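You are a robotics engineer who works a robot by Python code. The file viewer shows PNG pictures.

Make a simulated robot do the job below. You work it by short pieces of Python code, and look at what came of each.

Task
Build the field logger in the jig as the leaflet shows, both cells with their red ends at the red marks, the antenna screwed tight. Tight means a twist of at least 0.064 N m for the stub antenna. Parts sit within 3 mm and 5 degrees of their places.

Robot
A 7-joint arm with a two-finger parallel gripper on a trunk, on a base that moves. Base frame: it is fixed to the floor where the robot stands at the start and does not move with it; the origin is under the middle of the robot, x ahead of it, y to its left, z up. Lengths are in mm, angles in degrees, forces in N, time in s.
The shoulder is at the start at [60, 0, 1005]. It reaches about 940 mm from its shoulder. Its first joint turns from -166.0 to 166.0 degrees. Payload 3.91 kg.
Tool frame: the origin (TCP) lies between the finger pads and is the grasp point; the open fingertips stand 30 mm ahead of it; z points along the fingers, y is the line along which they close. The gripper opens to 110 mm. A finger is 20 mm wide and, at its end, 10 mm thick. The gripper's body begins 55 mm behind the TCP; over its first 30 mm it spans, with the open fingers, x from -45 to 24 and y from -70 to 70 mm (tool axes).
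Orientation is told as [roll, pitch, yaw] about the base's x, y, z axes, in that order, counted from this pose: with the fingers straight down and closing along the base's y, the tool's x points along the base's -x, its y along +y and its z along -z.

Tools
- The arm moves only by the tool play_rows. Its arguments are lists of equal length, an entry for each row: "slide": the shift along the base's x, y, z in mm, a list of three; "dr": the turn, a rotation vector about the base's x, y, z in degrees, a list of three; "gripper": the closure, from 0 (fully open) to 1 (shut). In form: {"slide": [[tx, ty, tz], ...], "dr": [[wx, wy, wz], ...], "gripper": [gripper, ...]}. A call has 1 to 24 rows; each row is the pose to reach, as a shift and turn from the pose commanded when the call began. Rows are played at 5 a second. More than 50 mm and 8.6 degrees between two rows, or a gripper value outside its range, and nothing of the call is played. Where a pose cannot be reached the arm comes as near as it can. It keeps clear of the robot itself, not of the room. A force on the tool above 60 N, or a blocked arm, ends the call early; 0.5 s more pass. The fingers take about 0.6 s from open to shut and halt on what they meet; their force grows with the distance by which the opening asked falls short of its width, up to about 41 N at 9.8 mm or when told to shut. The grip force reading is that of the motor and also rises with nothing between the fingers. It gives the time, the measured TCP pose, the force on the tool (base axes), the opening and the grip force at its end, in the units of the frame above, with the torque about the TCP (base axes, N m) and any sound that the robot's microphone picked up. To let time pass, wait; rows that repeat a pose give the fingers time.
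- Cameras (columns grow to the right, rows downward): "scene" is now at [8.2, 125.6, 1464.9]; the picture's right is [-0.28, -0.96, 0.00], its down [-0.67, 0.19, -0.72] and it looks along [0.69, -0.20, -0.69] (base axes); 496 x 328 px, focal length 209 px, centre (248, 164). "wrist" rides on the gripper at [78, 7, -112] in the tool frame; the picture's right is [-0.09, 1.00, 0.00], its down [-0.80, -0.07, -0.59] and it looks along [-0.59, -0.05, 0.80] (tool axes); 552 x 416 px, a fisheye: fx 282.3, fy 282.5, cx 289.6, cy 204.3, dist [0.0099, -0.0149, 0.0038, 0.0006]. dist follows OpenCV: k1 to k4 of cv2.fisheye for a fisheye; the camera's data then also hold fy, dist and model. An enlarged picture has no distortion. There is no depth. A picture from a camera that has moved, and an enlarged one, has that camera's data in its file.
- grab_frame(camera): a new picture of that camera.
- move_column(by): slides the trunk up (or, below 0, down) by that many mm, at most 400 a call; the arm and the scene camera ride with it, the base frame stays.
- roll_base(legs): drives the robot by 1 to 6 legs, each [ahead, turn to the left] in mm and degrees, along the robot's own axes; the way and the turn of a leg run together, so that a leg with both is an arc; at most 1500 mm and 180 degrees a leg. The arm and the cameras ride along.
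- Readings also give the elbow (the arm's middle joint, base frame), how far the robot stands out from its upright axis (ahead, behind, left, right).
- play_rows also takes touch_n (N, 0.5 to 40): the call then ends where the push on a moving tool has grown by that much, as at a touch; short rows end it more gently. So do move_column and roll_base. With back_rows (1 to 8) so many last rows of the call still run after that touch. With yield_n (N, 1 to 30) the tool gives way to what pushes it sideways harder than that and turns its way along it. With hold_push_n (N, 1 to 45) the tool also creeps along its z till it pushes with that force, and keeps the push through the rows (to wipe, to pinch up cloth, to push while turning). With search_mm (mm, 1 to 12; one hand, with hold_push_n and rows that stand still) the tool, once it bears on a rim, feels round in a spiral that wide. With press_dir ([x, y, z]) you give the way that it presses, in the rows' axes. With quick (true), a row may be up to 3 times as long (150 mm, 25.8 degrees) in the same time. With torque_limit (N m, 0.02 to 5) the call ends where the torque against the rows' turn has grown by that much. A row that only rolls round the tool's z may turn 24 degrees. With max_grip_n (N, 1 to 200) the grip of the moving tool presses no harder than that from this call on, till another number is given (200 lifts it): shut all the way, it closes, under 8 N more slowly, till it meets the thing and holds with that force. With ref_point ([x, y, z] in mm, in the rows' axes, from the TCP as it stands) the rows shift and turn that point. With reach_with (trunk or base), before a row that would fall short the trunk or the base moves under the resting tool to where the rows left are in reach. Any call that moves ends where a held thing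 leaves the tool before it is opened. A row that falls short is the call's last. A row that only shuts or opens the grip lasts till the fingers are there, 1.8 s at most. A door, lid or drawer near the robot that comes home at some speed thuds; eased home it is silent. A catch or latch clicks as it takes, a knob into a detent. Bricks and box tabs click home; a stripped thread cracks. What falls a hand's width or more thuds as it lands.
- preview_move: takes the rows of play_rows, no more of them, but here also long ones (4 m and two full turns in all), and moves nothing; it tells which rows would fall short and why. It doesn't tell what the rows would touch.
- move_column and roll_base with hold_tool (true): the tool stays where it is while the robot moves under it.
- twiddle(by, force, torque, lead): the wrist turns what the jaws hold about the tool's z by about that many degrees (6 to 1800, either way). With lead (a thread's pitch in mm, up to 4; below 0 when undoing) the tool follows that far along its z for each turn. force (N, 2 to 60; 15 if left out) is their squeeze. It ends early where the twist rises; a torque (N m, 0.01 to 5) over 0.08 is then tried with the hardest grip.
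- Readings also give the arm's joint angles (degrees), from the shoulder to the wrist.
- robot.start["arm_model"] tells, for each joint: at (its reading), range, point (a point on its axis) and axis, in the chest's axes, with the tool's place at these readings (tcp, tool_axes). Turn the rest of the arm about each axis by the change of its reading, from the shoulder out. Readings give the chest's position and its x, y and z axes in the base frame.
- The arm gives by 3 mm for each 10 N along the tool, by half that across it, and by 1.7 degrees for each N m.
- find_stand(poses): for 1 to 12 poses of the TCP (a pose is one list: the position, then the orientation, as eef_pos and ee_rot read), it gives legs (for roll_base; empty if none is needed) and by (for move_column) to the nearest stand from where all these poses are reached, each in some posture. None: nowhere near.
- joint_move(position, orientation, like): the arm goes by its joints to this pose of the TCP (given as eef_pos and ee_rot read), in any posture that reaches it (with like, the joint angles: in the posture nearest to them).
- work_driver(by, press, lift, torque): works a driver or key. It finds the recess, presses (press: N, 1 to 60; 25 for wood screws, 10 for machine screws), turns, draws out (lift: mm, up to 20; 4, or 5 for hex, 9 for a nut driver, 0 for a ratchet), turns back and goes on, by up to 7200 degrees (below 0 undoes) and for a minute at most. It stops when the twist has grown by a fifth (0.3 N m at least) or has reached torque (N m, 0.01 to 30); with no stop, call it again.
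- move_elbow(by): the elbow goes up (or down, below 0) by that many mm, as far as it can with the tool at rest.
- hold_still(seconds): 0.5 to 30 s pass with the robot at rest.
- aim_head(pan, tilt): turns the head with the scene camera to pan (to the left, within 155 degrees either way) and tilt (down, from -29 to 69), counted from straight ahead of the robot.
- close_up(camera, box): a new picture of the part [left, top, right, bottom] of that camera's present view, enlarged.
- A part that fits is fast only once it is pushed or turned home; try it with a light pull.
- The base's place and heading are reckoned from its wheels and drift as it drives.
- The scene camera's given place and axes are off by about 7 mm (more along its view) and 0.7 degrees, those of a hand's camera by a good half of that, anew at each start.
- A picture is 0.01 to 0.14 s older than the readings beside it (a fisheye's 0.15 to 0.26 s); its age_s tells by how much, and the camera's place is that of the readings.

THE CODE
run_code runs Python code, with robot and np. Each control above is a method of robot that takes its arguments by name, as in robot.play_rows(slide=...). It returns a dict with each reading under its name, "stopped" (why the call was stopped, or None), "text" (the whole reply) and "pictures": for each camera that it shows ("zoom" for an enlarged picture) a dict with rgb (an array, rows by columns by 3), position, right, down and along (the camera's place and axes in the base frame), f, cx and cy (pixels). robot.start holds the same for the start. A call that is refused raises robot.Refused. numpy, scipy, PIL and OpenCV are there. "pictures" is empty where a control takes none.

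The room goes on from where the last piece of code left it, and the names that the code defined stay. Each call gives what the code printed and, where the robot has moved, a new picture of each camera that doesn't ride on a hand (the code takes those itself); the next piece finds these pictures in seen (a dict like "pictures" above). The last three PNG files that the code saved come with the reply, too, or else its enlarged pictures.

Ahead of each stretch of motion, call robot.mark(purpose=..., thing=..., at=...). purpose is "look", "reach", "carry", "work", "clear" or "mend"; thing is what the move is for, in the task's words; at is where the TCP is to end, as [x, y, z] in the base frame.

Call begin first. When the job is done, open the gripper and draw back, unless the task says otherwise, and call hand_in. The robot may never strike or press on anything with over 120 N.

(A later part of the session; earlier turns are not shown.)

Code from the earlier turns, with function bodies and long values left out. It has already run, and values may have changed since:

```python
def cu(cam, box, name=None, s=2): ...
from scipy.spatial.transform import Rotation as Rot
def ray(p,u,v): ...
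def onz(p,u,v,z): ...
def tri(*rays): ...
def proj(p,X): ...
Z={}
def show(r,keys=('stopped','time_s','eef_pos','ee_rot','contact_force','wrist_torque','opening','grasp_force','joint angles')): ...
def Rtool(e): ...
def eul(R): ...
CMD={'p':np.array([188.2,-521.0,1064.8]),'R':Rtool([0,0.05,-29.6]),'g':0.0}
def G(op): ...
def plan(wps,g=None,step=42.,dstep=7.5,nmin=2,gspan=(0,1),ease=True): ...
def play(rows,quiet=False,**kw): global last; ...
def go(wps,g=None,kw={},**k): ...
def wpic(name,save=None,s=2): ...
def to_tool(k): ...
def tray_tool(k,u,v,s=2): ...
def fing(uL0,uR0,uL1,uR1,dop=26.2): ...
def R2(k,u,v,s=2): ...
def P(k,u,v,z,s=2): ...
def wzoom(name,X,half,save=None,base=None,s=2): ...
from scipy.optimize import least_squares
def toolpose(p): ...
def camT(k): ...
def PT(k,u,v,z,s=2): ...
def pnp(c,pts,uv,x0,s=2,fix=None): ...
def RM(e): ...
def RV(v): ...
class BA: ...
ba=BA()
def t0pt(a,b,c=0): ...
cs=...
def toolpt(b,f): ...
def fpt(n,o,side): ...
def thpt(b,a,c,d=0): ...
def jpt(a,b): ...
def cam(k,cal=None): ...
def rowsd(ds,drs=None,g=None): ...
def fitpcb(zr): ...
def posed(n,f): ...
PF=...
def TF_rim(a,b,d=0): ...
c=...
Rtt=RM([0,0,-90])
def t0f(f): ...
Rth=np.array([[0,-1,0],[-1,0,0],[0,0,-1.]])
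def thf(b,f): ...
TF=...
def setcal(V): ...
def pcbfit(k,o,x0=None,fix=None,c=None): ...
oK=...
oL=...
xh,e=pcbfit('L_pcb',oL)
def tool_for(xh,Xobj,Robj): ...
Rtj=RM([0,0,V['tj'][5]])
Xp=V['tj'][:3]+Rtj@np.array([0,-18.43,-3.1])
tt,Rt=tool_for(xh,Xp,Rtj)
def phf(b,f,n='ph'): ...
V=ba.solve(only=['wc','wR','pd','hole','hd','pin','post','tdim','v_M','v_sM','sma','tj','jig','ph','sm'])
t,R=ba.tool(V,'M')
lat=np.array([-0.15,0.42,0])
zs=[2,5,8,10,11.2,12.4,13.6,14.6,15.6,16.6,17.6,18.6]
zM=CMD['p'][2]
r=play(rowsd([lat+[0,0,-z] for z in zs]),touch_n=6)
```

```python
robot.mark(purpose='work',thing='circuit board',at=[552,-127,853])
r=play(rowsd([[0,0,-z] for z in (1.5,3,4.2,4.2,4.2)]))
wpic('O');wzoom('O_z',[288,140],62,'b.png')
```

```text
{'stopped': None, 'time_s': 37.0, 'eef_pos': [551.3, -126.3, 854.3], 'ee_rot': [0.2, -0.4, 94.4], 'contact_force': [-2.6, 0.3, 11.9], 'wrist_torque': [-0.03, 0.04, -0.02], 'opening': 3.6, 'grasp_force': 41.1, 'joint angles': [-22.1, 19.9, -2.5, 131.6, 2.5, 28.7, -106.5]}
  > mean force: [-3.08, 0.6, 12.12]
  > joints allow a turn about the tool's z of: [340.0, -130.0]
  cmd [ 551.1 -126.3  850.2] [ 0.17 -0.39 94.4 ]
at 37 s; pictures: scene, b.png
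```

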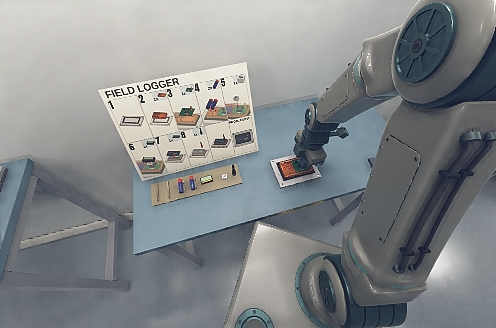

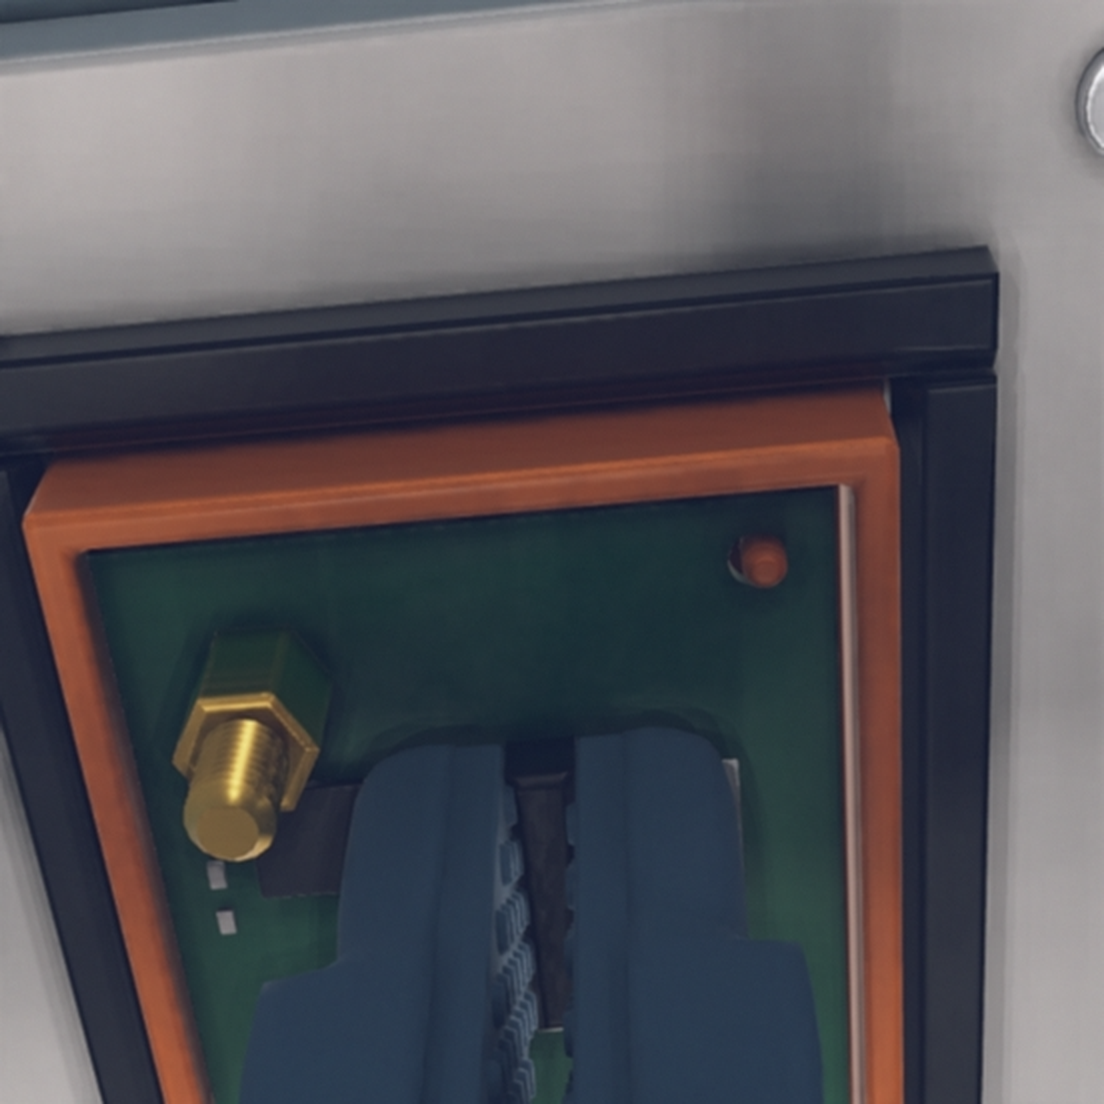

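```python
robot.mark(purpose='clear',thing='circuit board',at=[551,-126,885])
play(rowsd([[0,0,3.5],[0,0,4],[0,0,4],[0,0,10],[0,0,22],[0,1,32]],g=[1,G(9),G(9),G(9),G(9),G(9)]),quiet=True)
robot.mark(purpose='reach',thing='first cell',at=[565,249,852])
go([([551,-70,897],[0,0,94.4])],g=G(64),gspan=(0.2,0.9),step=28)
wpic('Q','a.png');wzoom('Q_bay',posed('tj',lambda V:[0,25,-4])(V),56,'b.png');wzoom('Q_all',V['tj'][:3],110,'c.png')
Z['sQ']=cu('scene',[270,148,324,190])
```

```text
{'stopped': None, 'time_s': 40.2, 'eef_pos': [551.2, -70.1, 897.6], 'ee_rot': [0.1, -0.3, 94.4], 'contact_force': [0.4, -0.7, -0.6], 'wrist_torque': [0.04, 0.0, 0.0], 'opening': 64.4, 'grasp_force': 0.0, 'joint angles': [-29.3, 13.2, -0.2, 131.2, 0.4, 35.6, -95.3]}
  > joints allow a turn about the tool's z of: [330.0, -140.0]
  cmd [551. -70. 897.] [ 0.   0.  94.4]
at 40 s; pictures: scene, a.png, b.png, c.png
```

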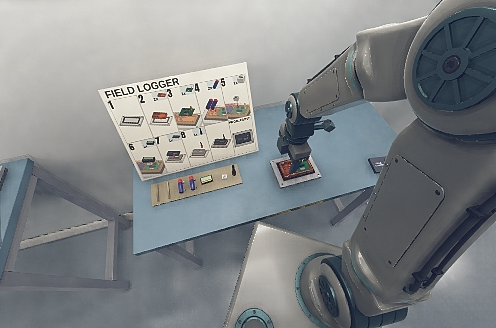

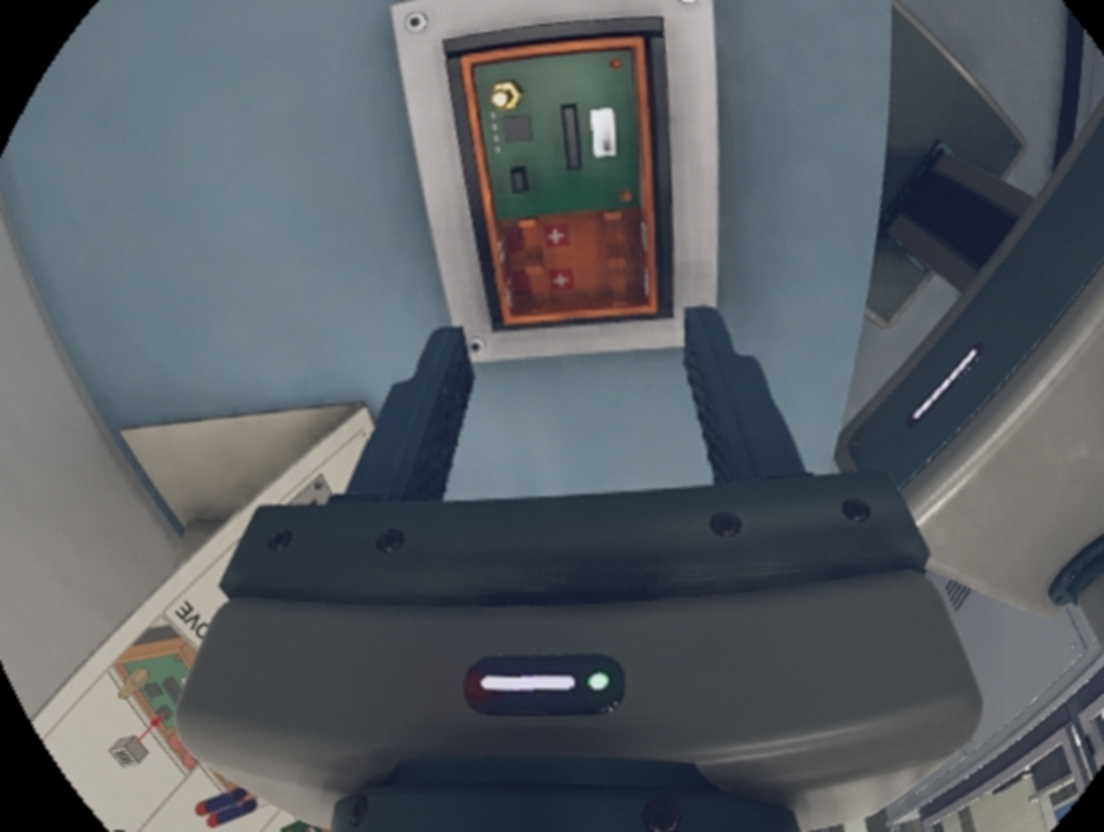

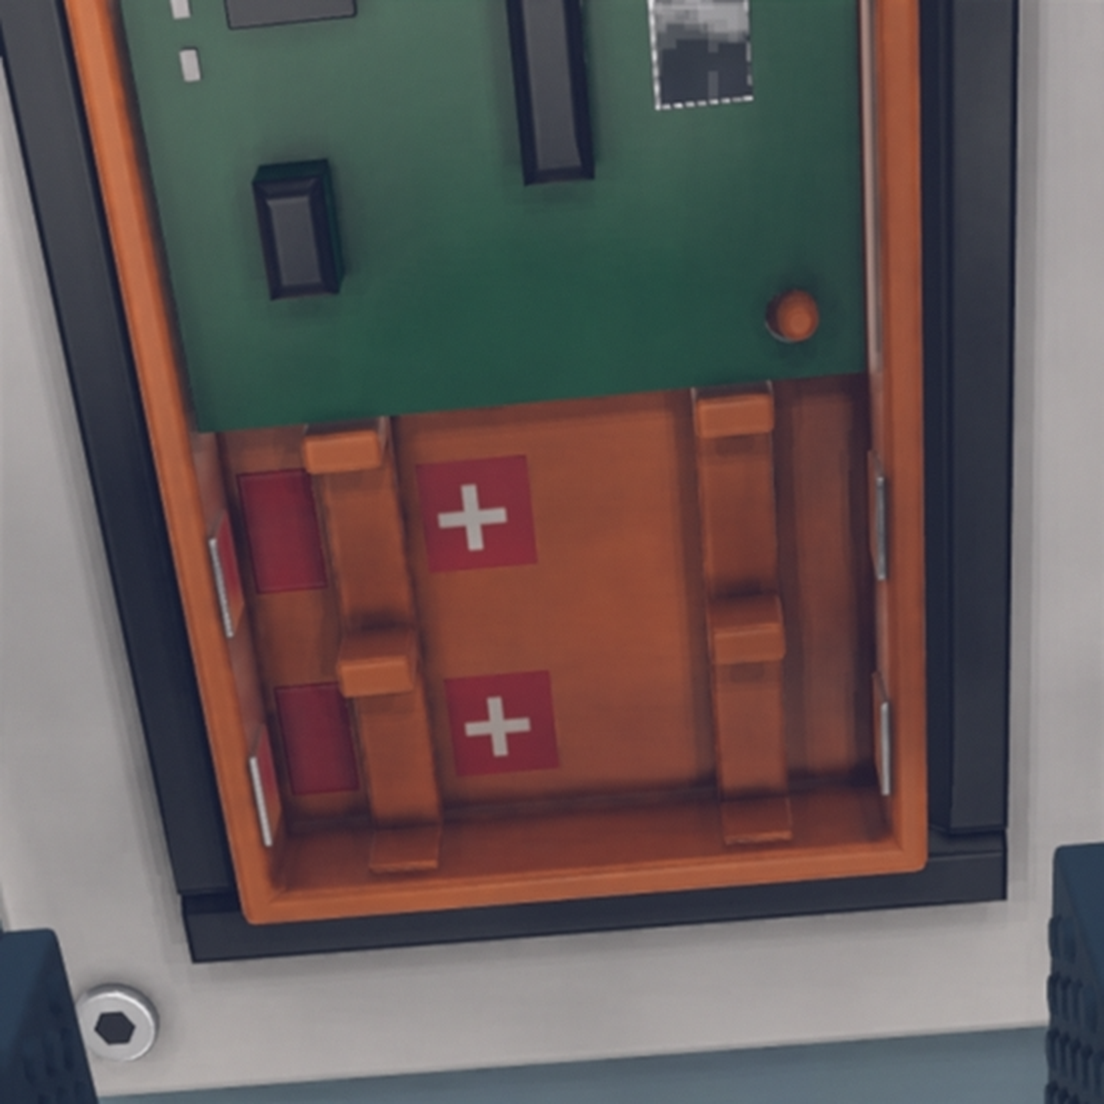

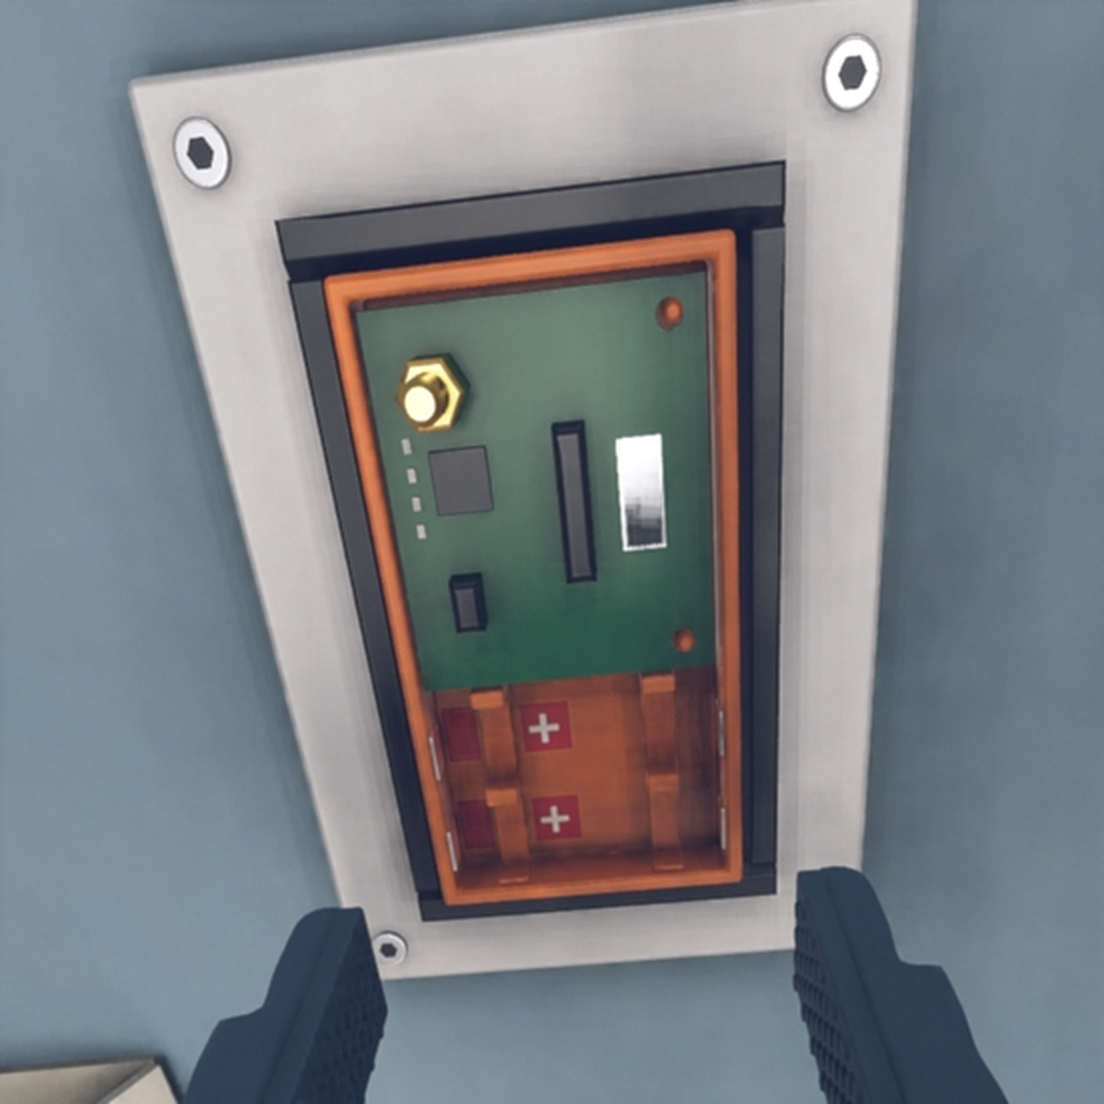

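```python
Z['sQ_bay']=cu('scene',[276,157,298,181],'a.png');Z['sQ_bay']['base']='sQ'
for (a,b),uv in (((1,-1),(200,153)),((-1,-1),(852,72)),((1,1),(388,950))): ba.add('Q_all',jpt(a,b),uv,1.0,'screw')
for (a,b),uv in (((1,-1),(324,278)),((-1,-1),(735,228)),((-1,1),(742,880)),((1,1),(444,906))): ba.add('Q_all',posed('tj',TF_rim(a,b)),uv,1.5,'rim')
for n,uv in {'plus1':(472,517),'plus2':(497,727),'pin2':(797,322)}.items(): ba.add('Q_bay',posed('tj',TF[n]),uv,2,n)
ba.par('pj',[555.9,-125.2,823.3,0,0,4.4],[np.inf,np.inf,np.inf,.1,.1,np.inf])
for n,uv in {'c_fl':(198,433),'hd_flt':(525,186),'hd_nlt':(595,179),'sm_flt':(271,299),'sm_nlt':(339,294),'sm_frb':(259,165),'sm_nrb':(327,159),'w3':(190,65),'lab_fl':(656,109),'lab_nl':(753,101),'chip_fl':(229,29)}.items(): ba.add('Q_bay',posed('pj',PF[n]),uv,2,n)
for n,uv in {'c_fr':(356,312),'c_nr':(706,271),'sma':(420,405),'lab_fr':(616,438),'lab_nr':(661,433),'chip_fr':(429,451),'chip_nr':(485,446),'w0':(406,446),'w1':(411,476)}.items(): ba.add('Q_all',posed('pj',PF[n]),uv,1.5,n)
for n,uv in {'c_fl':(395,205),'lab_nl':(556,346),'lab_nr':(623,330),'w3':(510,193),'w2':(526,189)}.items(): ba.add('sN',posed('pj',PF[n]),uv,1.5,n)
for (a,b),uv in (((-1,1),(266,568)),((1,1),(120,215)),((-1,-1),(833,415))): ba.add('sN',jpt(a,b),uv,1.0,'screw')
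V=ba.solve(only=['wc','wR','pd','hole','hd','pin','post','tdim','v_Q','sma','tj','jig','pj','sm','plus']);setcal(V)
def cam_in(k,o,Rf):
    c=ba.camera(V,k);c=dict(c);c['position']=Rf.T@(c['position']-o)
    for n in('right','down','along'): c[n]=Rf.T@c[n]
    return c
def tcam(k):
    b=Z[k].get('base',k)
    if b in('A','B','C','s1'): return cam_in(k,V['t0'][:3],RM([0,0,V['t0'][3]])@Rtt)
    if b in('D','E','F','G'):
        t,R=ba.tool(V,b);return cam_in(k,t+R@V['th'][:3],R@RM(V['th'][3:])@Rth)
    return cam_in(k,V['tj'][:3],RM(V['tj'][3:]))
def TR(*a): return tri(*[ray(tcam(k),u/2,v/2) for k,u,v in a])
print('far contact1 top r',TR(('Q_bay',213,539),('D_fL',747,913),('sM',337,213)))
print('far contact1 top l',TR(('Q_bay',231,635),('D_fL',772,1039),('sM',337,213)))
print('far contact1 top r',TR(('Q_bay',213,539),('D_fL',747,913),('sM',369,206)))
print('near contact1 top r',TR(('Q_bay',881,476),('D_fR',381,946),('sM',460,403)))
print('near contact1 top l',TR(('Q_bay',881,579),('D_fR',382,1076),('sM',426,410)))
print('div far 1',TR(('Q_bay',343,454),('D_fL',951,789)),'div near1',TR(('Q_bay',735,418),('D_fR',158,857)))
print('div far 2',TR(('Q_bay',377,677),('E_tray',490,681),('s1_tray',470,192)),'div near2',TR(('Q_bay',748,646),('E_tray',678,666),('s1_tray',322,211)))
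```

```text
cost 99.7 n 572
wc [  85.85   10.54 -117.13] +- [0.37 0.26 0.42]
wR [ 0.54 -0.41  0.37] +- [0.08 0.09 0.05]
tdim [99.32 57.58 13.94] +- [0.16 0.1  0.24]
jig [ 554.61 -106.41  813.36    4.28] +- [0.21 0.37 0.52 0.05]
pd [50.55 54.74] +- [0.13 0.14]
hole [-19.99  23.01] +- [0.09 0.06]
hd [-4.02 -0.    4.87 21.74  5.24] +- [0.07 0.07 0.06 0.09 0.14]
sm [14.96 13.02  4.89  7.84  5.18] +- [0.08 0.08 0.08 0.09 0.18]
sma [ 15.09 -16.86  20.65] +- [0.13 0.15 0.34]
tj [ 554.55 -106.81  826.42   -0.02   -0.01    4.38] +- [0.22 0.38 0.54 0.05 0.05 0.08]
pin [-19.93 -41.42   4.62  -0.93] +- [0.08 0.17 0.19 0.36]
post [ 20.   -41.49   4.37  -4.77] +- [0.11 0.17 0.24 0.38]
plus [  6.48  20.5   38.76 -11.3 ] +- [0.09 0.16 0.17 0.25]
v_Q [ 0.2  -0.3   0.04 -0.01 -0.02 -0.03] +- [0.23 0.23 0.22 0.05 0.05 0.06]
pj [ 556.49 -124.81  823.28    0.     -0.02    4.37] +- [0.23 0.37 0.59 0.1  0.1  0.14]
far contact1 top r (array([27.95, 20.57, -6.74]), [1.86, 0.87, 1.88])
far contact1 top l (array([25.73, 24.06,  0.36]), [0.16, 0.07, 0.15])
far contact1 top r (array([25.74, 16.43, -0.03]), [0.09, 0.08, 0.08])
near contact1 top r (array([-25.73,  16.41,  -0.4 ]), [0.13, 0.18, 0.25])
near contact1 top l (array([-25.59,  24.21,   0.05]), [0.17, 0.08, 0.15])
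div far 1 (array([15.16, 11.84, -2.88]), [0.05, 0.05]) div near1 (array([-14.99,  11.55,  -2.07]), [0.12, 0.12])
div far 2 (array([14.86, 29.71, -1.9 ]), [0.21, 0.37, 0.57]) div near2 (array([-14.95,  29.72,  -2.41]), [0.05, 0.36, 0.32])
at 40 s; pictures: a.png
```

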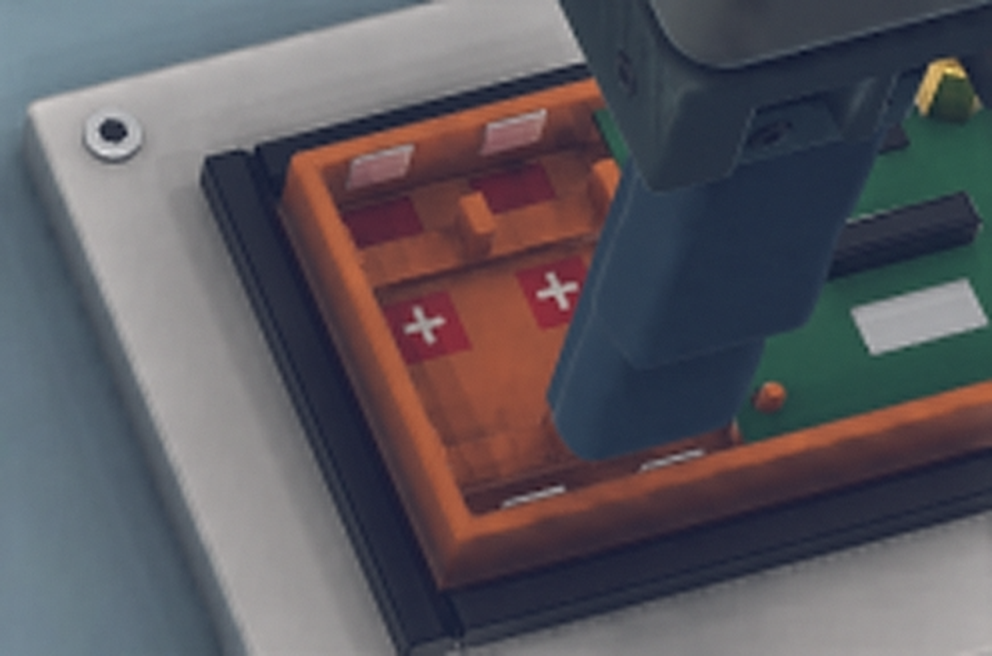

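```python
def onplane(c,u,v,ax,val):
    o,d=ray(c,u/2,v/2);return o+d*(val-o[ax])/d[ax]
c=tcam('sQ_bay')
print('contact',[onplane(c,*q,0,25.3) for q in [(358,160),(414,147),(346,188),(405,174)]])
c=tcam('D_fL')
print('div top corners',[onplane(c,*q,2,-2.4) for q in [(889,768),(1018,762),(893,818),(1014,811)]])
yy=onplane(c,889,768,2,-2.4)[1]
print('end face',[onplane(c,*q,1,yy) for q in [(900,693),(1022,688),(905,663),(1020,660)]])
c=tcam('Q_bay')
print('div tops',[onplane(c,*q,2,-2.4) for q in [(305,439),(381,434),(309,473),(384,468),(338,662),(413,657),(342,697),(415,691),(370,872),(437,866)]])
print('contact2',[onplane(c,*q,2,0) for q in [(253,755),(269,845),(885,700),(886,795)]])
# cells: cylinder fit from silhouettes
def cyl_res(c,uvs,o,ax,r):
    out=[]
    for u,v in uvs:
        p,d=ray(c,u/2,v/2);n=np.cross(d,ax);n/=np.linalg.norm(n);out.append(abs((p-o)@n)-r)
    return out
cw=ba.camera(V,'I_cells');cs=ba.camera(V,'sG_cells')
sil={1:([(344,298),(780,250),(374,498),(795,453)],[(482,190),(514,400),(580,165),(619,395)]),2:([(431,765),(800,729),(450,917),(812,883)],[(214,255),(241,470),(314,243),(346,470)])}
for k,(a,b) in sil.items():
    def res(x):
        o=np.array([565,x[0],x[1]]);ax=RM([0,0,x[2]])@[1,0,0]
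        return cyl_res(cw,a,o,ax,x[3])+cyl_res(cs,b,o,ax,x[3])
    o=least_squares(res,[250 if k==1 else 287,816,4.4,7]);print(k,o.x,o.fun)
    x=o.x
    ends={1:[(205,330),(797,262),(806,440),(232,500)],2:[(312,790),(815,737),(821,875),(331,918)]}[k]
    print([ (RM([0,0,x[2]]).T@(onz(cw,u/2,v/2,x[1]+1)-[565,x[0],x[1]])) for u,v in ends])
    ends={1:[(203,415),(805,370)],2:[(309,850),(820,820)]}[k]
    print([ (RM([0,0,x[2]]).T@(onz(cw,u/2,v/2,x[1]+x[3]-0.7)-[565,x[0],x[1]])) for u,v in ends])
```

```text
Traceback (most recent call last):
  File "code51", line 3, in <module>
    c=tcam('sQ_bay')
  File "code50", line 20, in tcam
    return cam_in(k,V['tj'][:3],RM(V['tj'][3:]))
  File "code50", line 12, in cam_in
    c=ba.camera(V,k);c=dict(c);c['position']=Rf.T@(c['position']-o)
  File "code30", line 27, in camera
    d=V['v_'+b];R0_=np.array([p[n] for n in('right','down','along')]).T
      ~^^^^^^^^
KeyError: 'v_sQ'
at 40 s; pictures: none, as the robot has not moved
```

```python
V['v_sQ']=V['v_sN']
c=tcam('sQ_bay')
print('contact',[onplane(c,*q,0,25.3) for q in [(358,160),(414,147),(346,188),(405,174)]])
c=tcam('D_fL')
print('div top corners',[onplane(c,*q,2,-2.4) for q in [(889,768),(1018,762),(893,818),(1014,811)]])
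yy=onplane(c,889,768,2,-2.4)[1]
print('end face',[onplane(c,*q,1,yy) for q in [(900,693),(1022,688),(905,663),(1020,660)]])
c=tcam('Q_bay')
print('div tops',[onplane(c,*q,2,-2.4) for q in [(305,439),(381,434),(309,473),(384,468),(338,662),(413,657),(342,697),(415,691),(370,872),(437,866)]])
print('contact2',[onplane(c,*q,2,0) for q in [(253,755),(269,845),(885,700),(886,795)]])
def cyl_res(c,uvs,o,ax,r):
    out=[]
    for u,v in uvs:
        p,d=ray(c,u/2,v/2);n=np.cross(d,ax);n/=np.linalg.norm(n);out.append(abs((p-o)@n)-r)
    return out
cw=ba.camera(V,'I_cells');cs=ba.camera(V,'sG_cells')
sil={1:([(344,298),(780,250),(374,498),(795,453)],[(482,190),(514,400),(580,165),(619,395)]),2:([(431,765),(800,729),(450,917),(812,883)],[(214,255),(241,470),(314,243),(346,470)])}
CELL={}
for k,(a,b) in sil.items():
    def res(x):
        o=np.array([565,x[0],x[1]]);ax=RM([0,0,x[2]])@[1,0,0]
        return cyl_res(cw,a,o,ax,x[3])+cyl_res(cs,b,o,ax,x[3])
    o=least_squares(res,[250 if k==1 else 287,816,4.4,7]);print(k,o.x,o.fun)
    x=o.x;CELL[k]=x
    ends={1:[(205,330),(797,262),(806,440),(232,500)],2:[(312,790),(815,737),(821,875),(331,918)]}[k]
    print([ (RM([0,0,x[2]]).T@(onz(cw,u/2,v/2,x[1]+1)-[565,x[0],x[1]])) for u,v in ends])
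    ends={1:[(206,415),(805,370)],2:[(313,850),(820,820)]}[k]
    print([ (RM([0,0,x[2]]).T@(onz(cw,u/2,v/2,x[1]+x[3]-0.7)-[565,x[0],x[1]])) for u,v in ends])
```

```text
contact [array([25.3 , 42.53,  1.48]), array([25.3 , 34.94,  1.17]), array([25.3 , 43.23, -4.96]), array([25.3 , 35.18, -5.23])]
div top corners [array([17.94, 10.02, -2.4 ]), array([11.68, 10.22, -2.4 ]), array([18.19, 12.97, -2.4 ]), array([12.25, 13.08, -2.4 ])]
end face [array([17.93, 10.02, -8.96]), array([11.79, 10.02, -8.58]), array([ 17.89,  10.02, -11.69]), array([ 12.03,  10.02, -11.16])]
div tops [array([17.75, 10.3 , -2.4 ]), array([11.94, 10.45, -2.4 ]), array([17.86, 12.9 , -2.4 ]), array([12.08, 13.03, -2.4 ]), array([17.92, 28.17, -2.4 ]), array([11.86, 28.29, -2.4 ]), array([18.05, 31.15, -2.4 ]), array([12.08, 31.17, -2.4 ]), array([18.02, 46.95, -2.4 ]), array([12.29, 46.9 , -2.4 ])]
contact2 [array([25.65, 34.44,  0.  ]), array([25.69, 42.52,  0.  ]), array([-25.55,  34.26,   0.  ]), array([-25.48,  42.54,   0.  ])]
1 [248.65 814.13   4.17   7.02] [ 0.02  0.01  0.05 -0.03 -0.06  0.05 -0.03  0.  ]
[array([27.06, -6.44,  1.  ]), array([-21.24,  -6.64,   1.  ]), array([-21.52,   6.15,   1.  ]), array([28.1 ,  6.15,  1.  ])]
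[array([27.46, -2.1 ,  6.32]), array([-21.38,  -0.76,   6.32])]
2 [286.52 815.8    4.33   6.83] [ 0.03 -0.    0.02  0.01 -0.03  0.   -0.05  0.02]
[array([23.82, -6.82,  1.  ]), array([-24.19,  -7.15,   1.  ]), array([-24.32,   6.52,   1.  ]), array([24.89,  6.2 ,  1.  ])]
[array([23.97, -3.59,  6.13]), array([-24.18,  -1.77,   6.13])]
at 40 s; pictures: none, as the robot has not moved
```

```python
robot.mark(purpose='reach',thing='first cell',at=[568,249,848])
go([([556,20,930],None),([563,160,930],None),([567.7,240,885],None),([567.8,248.9,866],[0,0,94.3])])
last=robot.hold_still(seconds=0.5)
wpic('R','a.png');wzoom('R_c',[568,249,815],66,'b.png')
Z['sR']=cu('scene',[170,172,210,200],'c.png')
```

```text
{'stopped': None, 'time_s': 42.8, 'eef_pos': [567.8, 247.5, 865.1], 'ee_rot': [0.2, -0.3, 94.4], 'contact_force': [0.2, -1.1, 0.3], 'wrist_torque': [0.02, -0.02, -0.02], 'opening': 64.4, 'grasp_force': 0.0, 'joint angles': [-63.1, 31.7, 8.3, 107.5, -6.3, 41.2, -49.2]}
  > joints allow a turn about the tool's z of: [270.0, -170.0]
  cmd [567.8 248.9 866. ] [ 0.   0.  94.3]
at 43 s; pictures: scene, a.png, b.png, c.png
```

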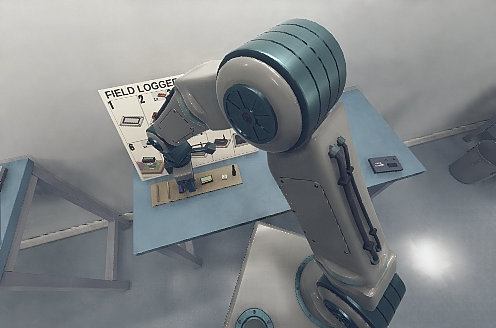

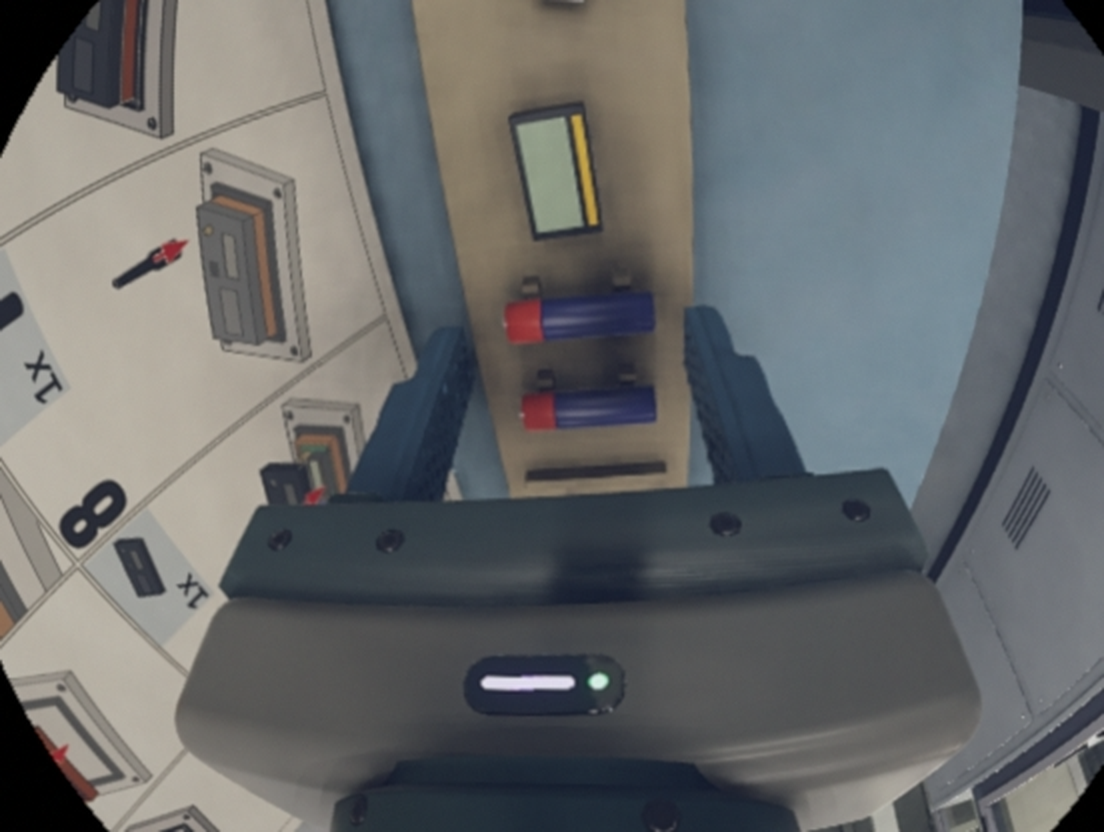

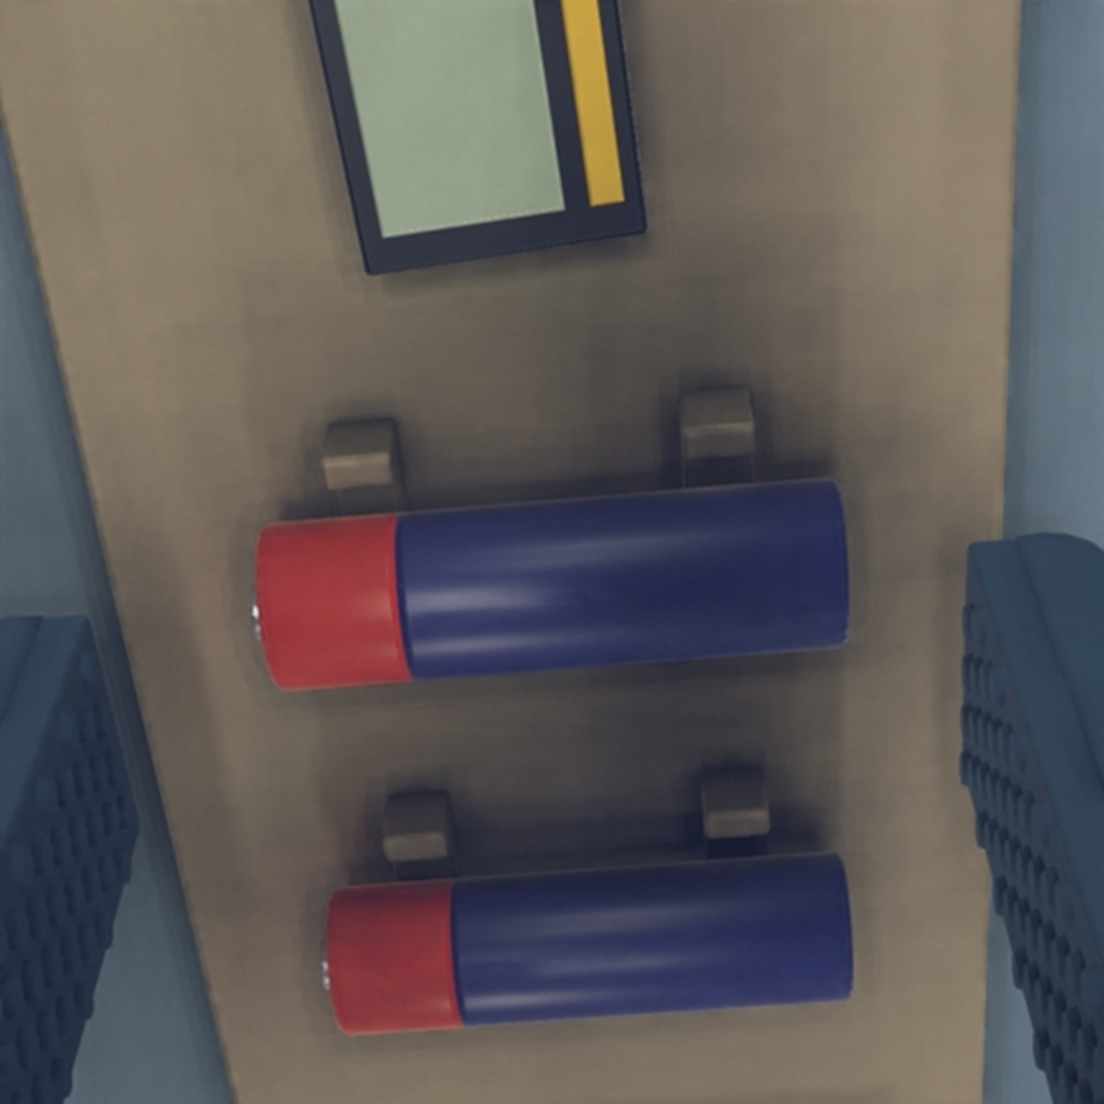

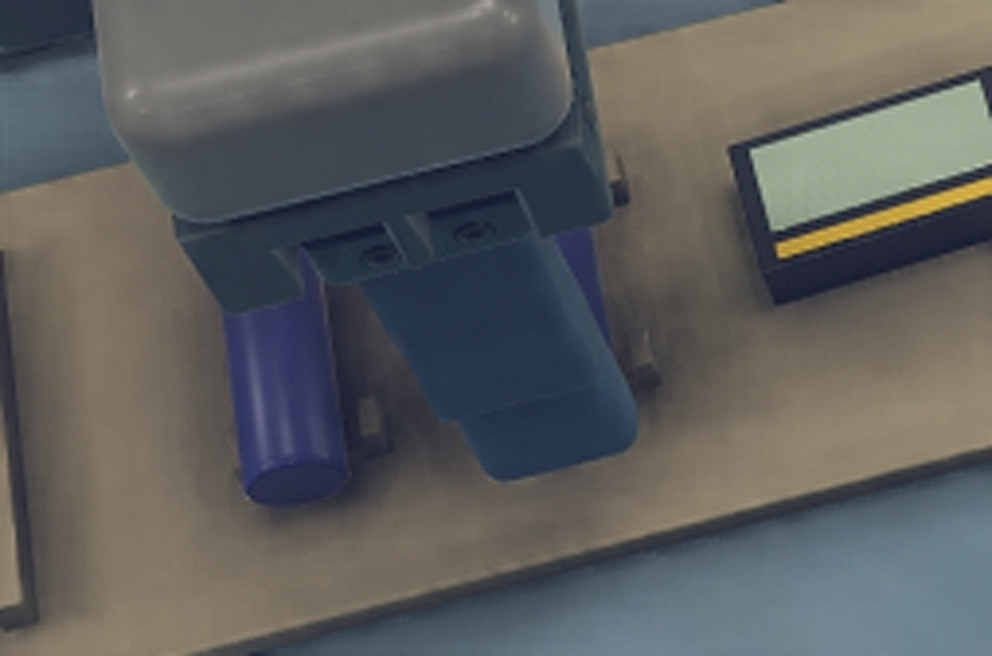

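```python
def small_ba(keep=('wc','wR','sc','sR')):
    b=BA()
    for n in keep: b.par(n,V[n],np.maximum(ba.S[n]*0.5,1e-3))
    return b
def sil_res(b,k,uvs,fo,fax,fr,sig=0.07):
    b.view(k)
    def f(V_):
        c=b.camera(V_,k);return np.array(cyl_res(c,uvs,fo(V_),fax(V_),fr(V_)))/sig
    b.extra.append(f)
b2=small_ba()
b2.par('c1',[568,249,4.3]);b2.par('c2',[565,286.6,4.3]);b2.par('cz',[815]);b2.par('cr',[7.0])
silR={1:[(398,513),(825,481),(413,680),(835,646)],2:[(452,879),(830,854),(465,1025),(840,999)]}
for k in(1,2):
    n='c%d'%k
    fo=lambda V_,n=n:np.r_[V_[n][:2],V_['cz']];fax=lambda V_,n=n:RM([0,0,V_[n][2]])@[1,0,0];fr=lambda V_:V_['cr'][0]
    sil_res(b2,'I_cells',sil[k][0],fo,fax,fr);sil_res(b2,'R_c',silR[k],fo,fax,fr);sil_res(b2,'sG_cells',sil[k][1],fo,fax,fr,0.2)
    b2.P[n][2][0]=0.01
posts={'p1':((303,245),(360,470),(609,161)),'p2':((675,202),(717,440),(639,343)),'p3':((394,722),(415,845),(342,226)),'p4':((709,692),(736,820),(368,413))}
b2.par('pz',[812])
for n,(a,b,c) in posts.items():
    b2.par(n,P('R_c',*b,812)[:2]);f=lambda V_,n=n:np.r_[V_[n],V_['pz']]
    b2.add('I_cells',f,a,2.5);b2.add('R_c',f,b,2.5);b2.add('sG_cells',f,c,2)
V2=b2.solve()
cw=b2.camera(V2,'R_c');t,R=b2.tool(V2,'R')
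def axial(c,u,v,o,ax,r):
    p,d=ray(c,u/2,v/2)
    # first hit on the cylinder
    w=p-o;wp=w-(w@ax)*ax;dp=d-(d@ax)*ax;A=dp@dp;B=wp@dp;C=wp@wp-r*r
    s=(-B-np.sqrt(max(B*B-A*C,0)))/A;return (w+s*d)@ax
for k,e in((1,[(258,600),(849,580),(401,600)]),(2,[(328,960),(852,930),(455,960)])):
    x=V2['c%d'%k];o=np.r_[x[:2],V2['cz']];ax=RM([0,0,x[2]])@[1,0,0]
    a=[axial(cw,*q,o,ax,V2['cr'][0]-0.4) for q in e];print(k,a,a[0]-a[1]);CELL[k]=o+ax*(a[0]+a[1])/2;print(CELL[k],R.T@(CELL[k]-t))
```

```text
cost 15.3 n 24
wc [  85.83   10.54 -117.11] +- [0.18 0.13 0.21]
wR [ 0.54 -0.42  0.37] +- [0.04 0.04 0.02]
sc [-12.18  -2.72   4.56] +- [0.55 0.55 0.36]
sR [-0.46 -0.13  0.09] +- [0.04 0.04 0.03]
c1 [568.   247.69   4.22] +- [0.01 0.55 0.11]
c2 [565.   285.54   4.27] +- [0.01 0.64 0.12]
cz [817.61] +- [0.84]
cr [6.87] +- [0.03]
v_I [-0.05  0.84  0.15  0.01  0.01 -0.03] +- [0.36 0.44 0.26 0.05 0.05 0.07]
v_R [-0.01 -0.73 -0.14 -0.   -0.    0.02] +- [0.36 0.44 0.26 0.05 0.05 0.07]
v_sG [ 0.11 -0.13 -0.02 -0.   -0.   -0.  ] +- [0.63 0.6  0.39 0.03 0.03 0.07]
pz [814.1] +- [0.95]
p1 [583.99 238.64] +- [0.44 0.57]
p2 [554.31 236.43] +- [0.41 0.56]
p3 [581.37 276.48] +- [0.44 0.67]
p4 [551.46 274.26] +- [0.41 0.65]
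1 [np.float64(23.903689637167357), np.float64(-24.158471189473662), np.float64(12.18097732116936)] 48.06216082664102
[567.87 247.69 817.61] [-0.74  1.44 48.33]
2 [np.float64(24.069044294700245), np.float64(-24.037074787202087), np.float64(12.331243687525697)] 48.106119081902335
[565.02 285.54 817.61] [-38.7    1.31  48.5 ]
at 43 s; pictures: none, as the robot has not moved
```

```python
d=R@np.array([-1.9,1.4,18.0])
play(rowsd([d*f for f in(0.25,0.6,0.88,1,1)],g=[G(58)]*5))
wpic('S');wzoom('S_c',[290,172],72,'b.png')
Z['sS']=cu('scene',[170,172,210,200],'c.png')
```

```text
{'stopped': None, 'time_s': 44.4, 'eef_pos': [567.1, 250.7, 848.5], 'ee_rot': [-0.4, -0.2, 94.3], 'contact_force': [-0.4, -0.2, -0.2], 'wrist_torque': [-0.01, 0.03, 0.0], 'opening': 58.7, 'grasp_force': 0.1, 'joint angles': [-63.9, 33.4, 7.8, 108.0, -7.2, 38.7, -48.1]}
  > joints allow a turn about the tool's z of: [270.0, -170.0]
  cmd [566.23 250.76 848.01] [ 0.   0.  94.3]
at 44 s; pictures: scene, b.png, c.png
```

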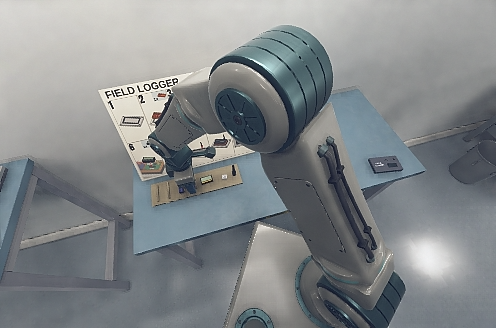

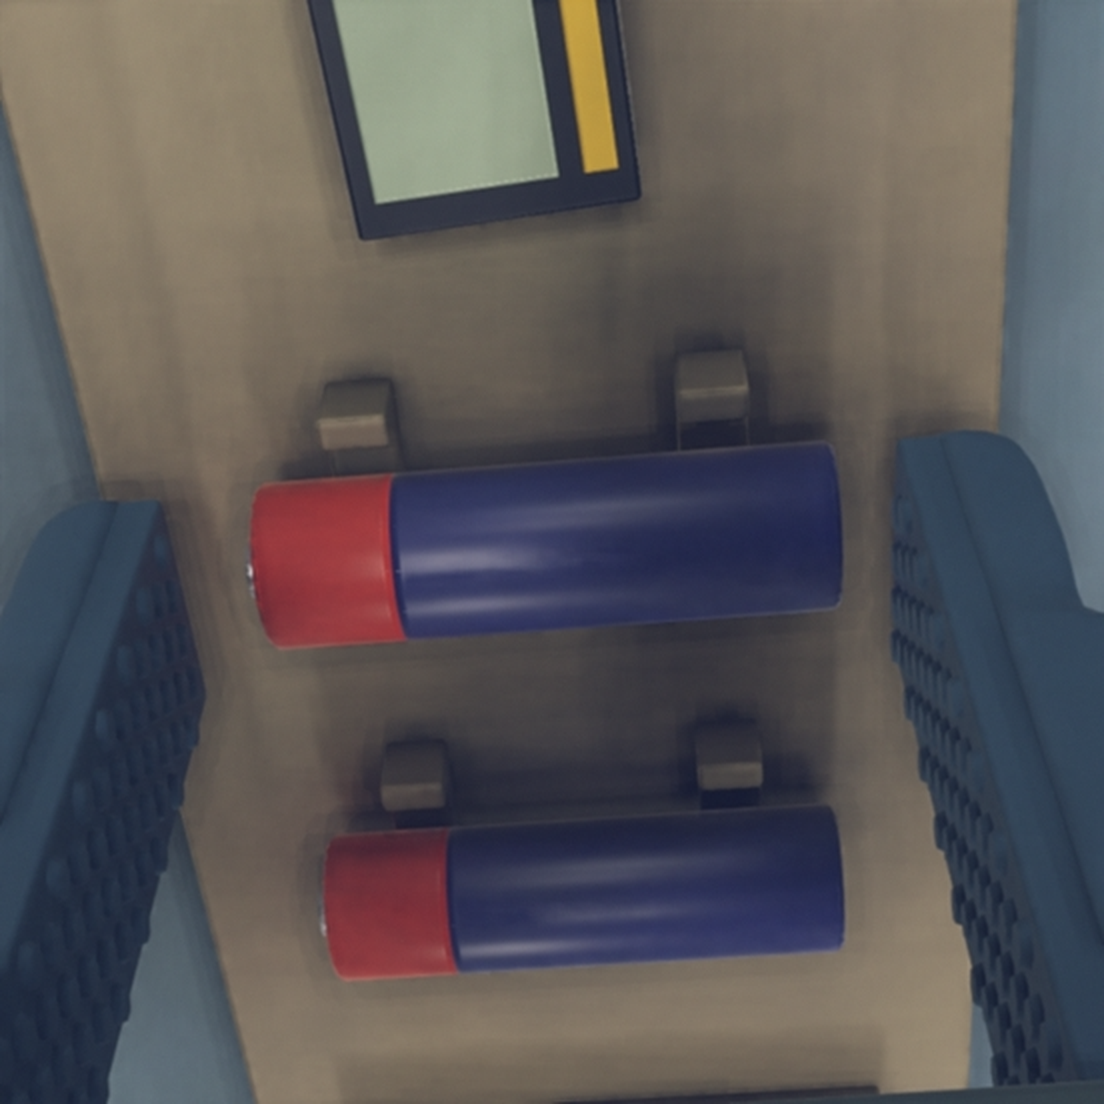

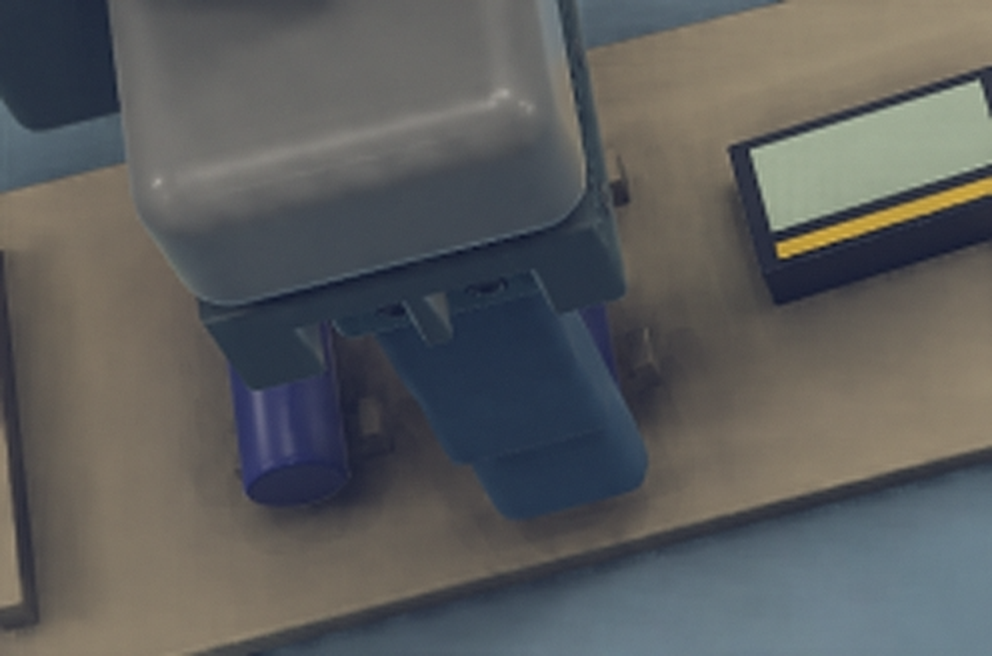

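```python
def finger_edge_res(ks,kw,op,uvs,rho=3.5):
    t,R=toolpose(Z[kw]);c=cam(ks)
    o=t+R@np.array([0,op/2+10.6-rho,30-rho]);return np.array(cyl_res(c,uvs,o,R[:,0],rho))
for ks,kw,op,uvs in [('sF','F',57.1,[(540,416),(595,400)]),('sG','G',57.1,[(545,429),(600,414)]),('sQ_bay','Q',64.3,[(600,458),(715,431)]),('sI_pcb','I',29.8,[(595,166),(715,154)]),('sJ','J',22,[(420,396),(530,383)]),('sR','R',64.3,[(510,480),(615,456)]),('sS','S',58.5,[(525,519),(630,494)])]:
    print(ks,finger_edge_res(ks,kw,op,uvs))
cw=cam('S_c');t,R=toolpose(Z['S'])
silS={1:[(392,474),(820,443),(406,639),(830,607)],2:[(447,827),(825,806),(458,972),(830,948)]}
for cz in(814,815.5,817):
  for k,e in((1,[(250,560),(842,540)]),(2,[(324,905),(844,880)])):
    def res(x): return cyl_res(cw,silS[k],np.array([565,x[0],cz]),RM([0,0,x[1]])@[1,0,0],x[2])
    x=least_squares(res,[249 if k==1 else 287,4.3,7]).x
    o=np.array([565,x[0],cz]);ax=RM([0,0,x[1]])@[1,0,0]
    a=[axial(cw,*q,o,ax,x[2]-0.4) for q in e];cen=o+ax*(a[0]+a[1])/2
    print(cz,k,x,'L',round(a[0]-a[1],2),'tool',R.T@(cen-t),'end in scene',2*proj(cam('sS'),o+ax*a[1]))
```

```text
sF [1.5  1.18]
sG [0.89 0.92]
sQ_bay [0.  0.4]
sI_pcb [1.09 1.58]
sJ [1.01 1.44]
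sR [1.39 1.79]
sS [1.01 1.33]
814 1 [249.69   4.38   6.99] L 48.92 tool [-0.01  1.   34.36] end in scene [564.55 427.26]
814 2 [288.26   4.23   6.95] L 48.91 tool [-38.47   0.97  34.38] end in scene [286.89 498.89]
815.5 1 [248.83   4.38   6.92] L 48.43 tool [ 0.84  1.09 32.85] end in scene [568.07 420.36]
815.5 2 [287.02   4.23   6.88] L 48.43 tool [-37.24   1.07  32.88] end in scene [292.76 491.33]
817 1 [247.98   4.38   6.85] L 47.95 tool [ 1.69  1.19 31.35] end in scene [571.6  413.44]
817 2 [285.79   4.23   6.81] L 47.95 tool [-36.01   1.16  31.38] end in scene [298.66 483.75]
at 44 s; pictures: none, as the robot has not moved
```

```python
d=R@np.array([1.5,1.1,-1.1])
play(rowsd([d]*6,g=[G(58),G(58),G(58),G(50),G(38),G(38)]))
robot.mark(purpose='carry',thing='first cell',at=[553,-86,857])
p0=CMD['p'].copy()
go([(p0+[0,0,8],None),(p0+[0,-2,30],None)],step=16)
wpic('T');wzoom('T_c',[290,172],72,'b.png')
```

```text
{'stopped': None, 'time_s': 45.7, 'eef_pos': [566.0, 248.9, 848.6], 'ee_rot': [-0.4, -0.2, 94.3], 'contact_force': [-0.2, 0.4, -0.5], 'wrist_torque': [0.01, 0.02, 0.02], 'opening': 47.7, 'grasp_force': 39.6, 'joint angles': [-63.7, 33.1, 7.9, 108.4, -7.2, 38.6, -48.2]}
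  > mean force: [-0.09, -0.15, 0.16]
  > joints allow a turn about the tool's z of: [270.0, -170.0]
  cmd [565.24 249.18 849.1 ] [ 0.   0.  94.3]
{'stopped': None, 'time_s': 46.8, 'eef_pos': [565.9, 246.6, 878.6], 'ee_rot': [-0.5, -0.2, 94.3], 'contact_force': [0.8, -0.1, 0.6], 'wrist_torque': [0.01, 0.01, 0.0], 'opening': 47.7, 'grasp_force': 38.9, 'joint angles': [-62.9, 29.8, 8.7, 107.9, -6.7, 42.4, -48.7]}
  > joints allow a turn about the tool's z of: [260.0, -170.0]
  cmd [565.24 247.18 879.1 ] [ 0.   0.  94.3]
at 47 s; pictures: scene, b.png
```

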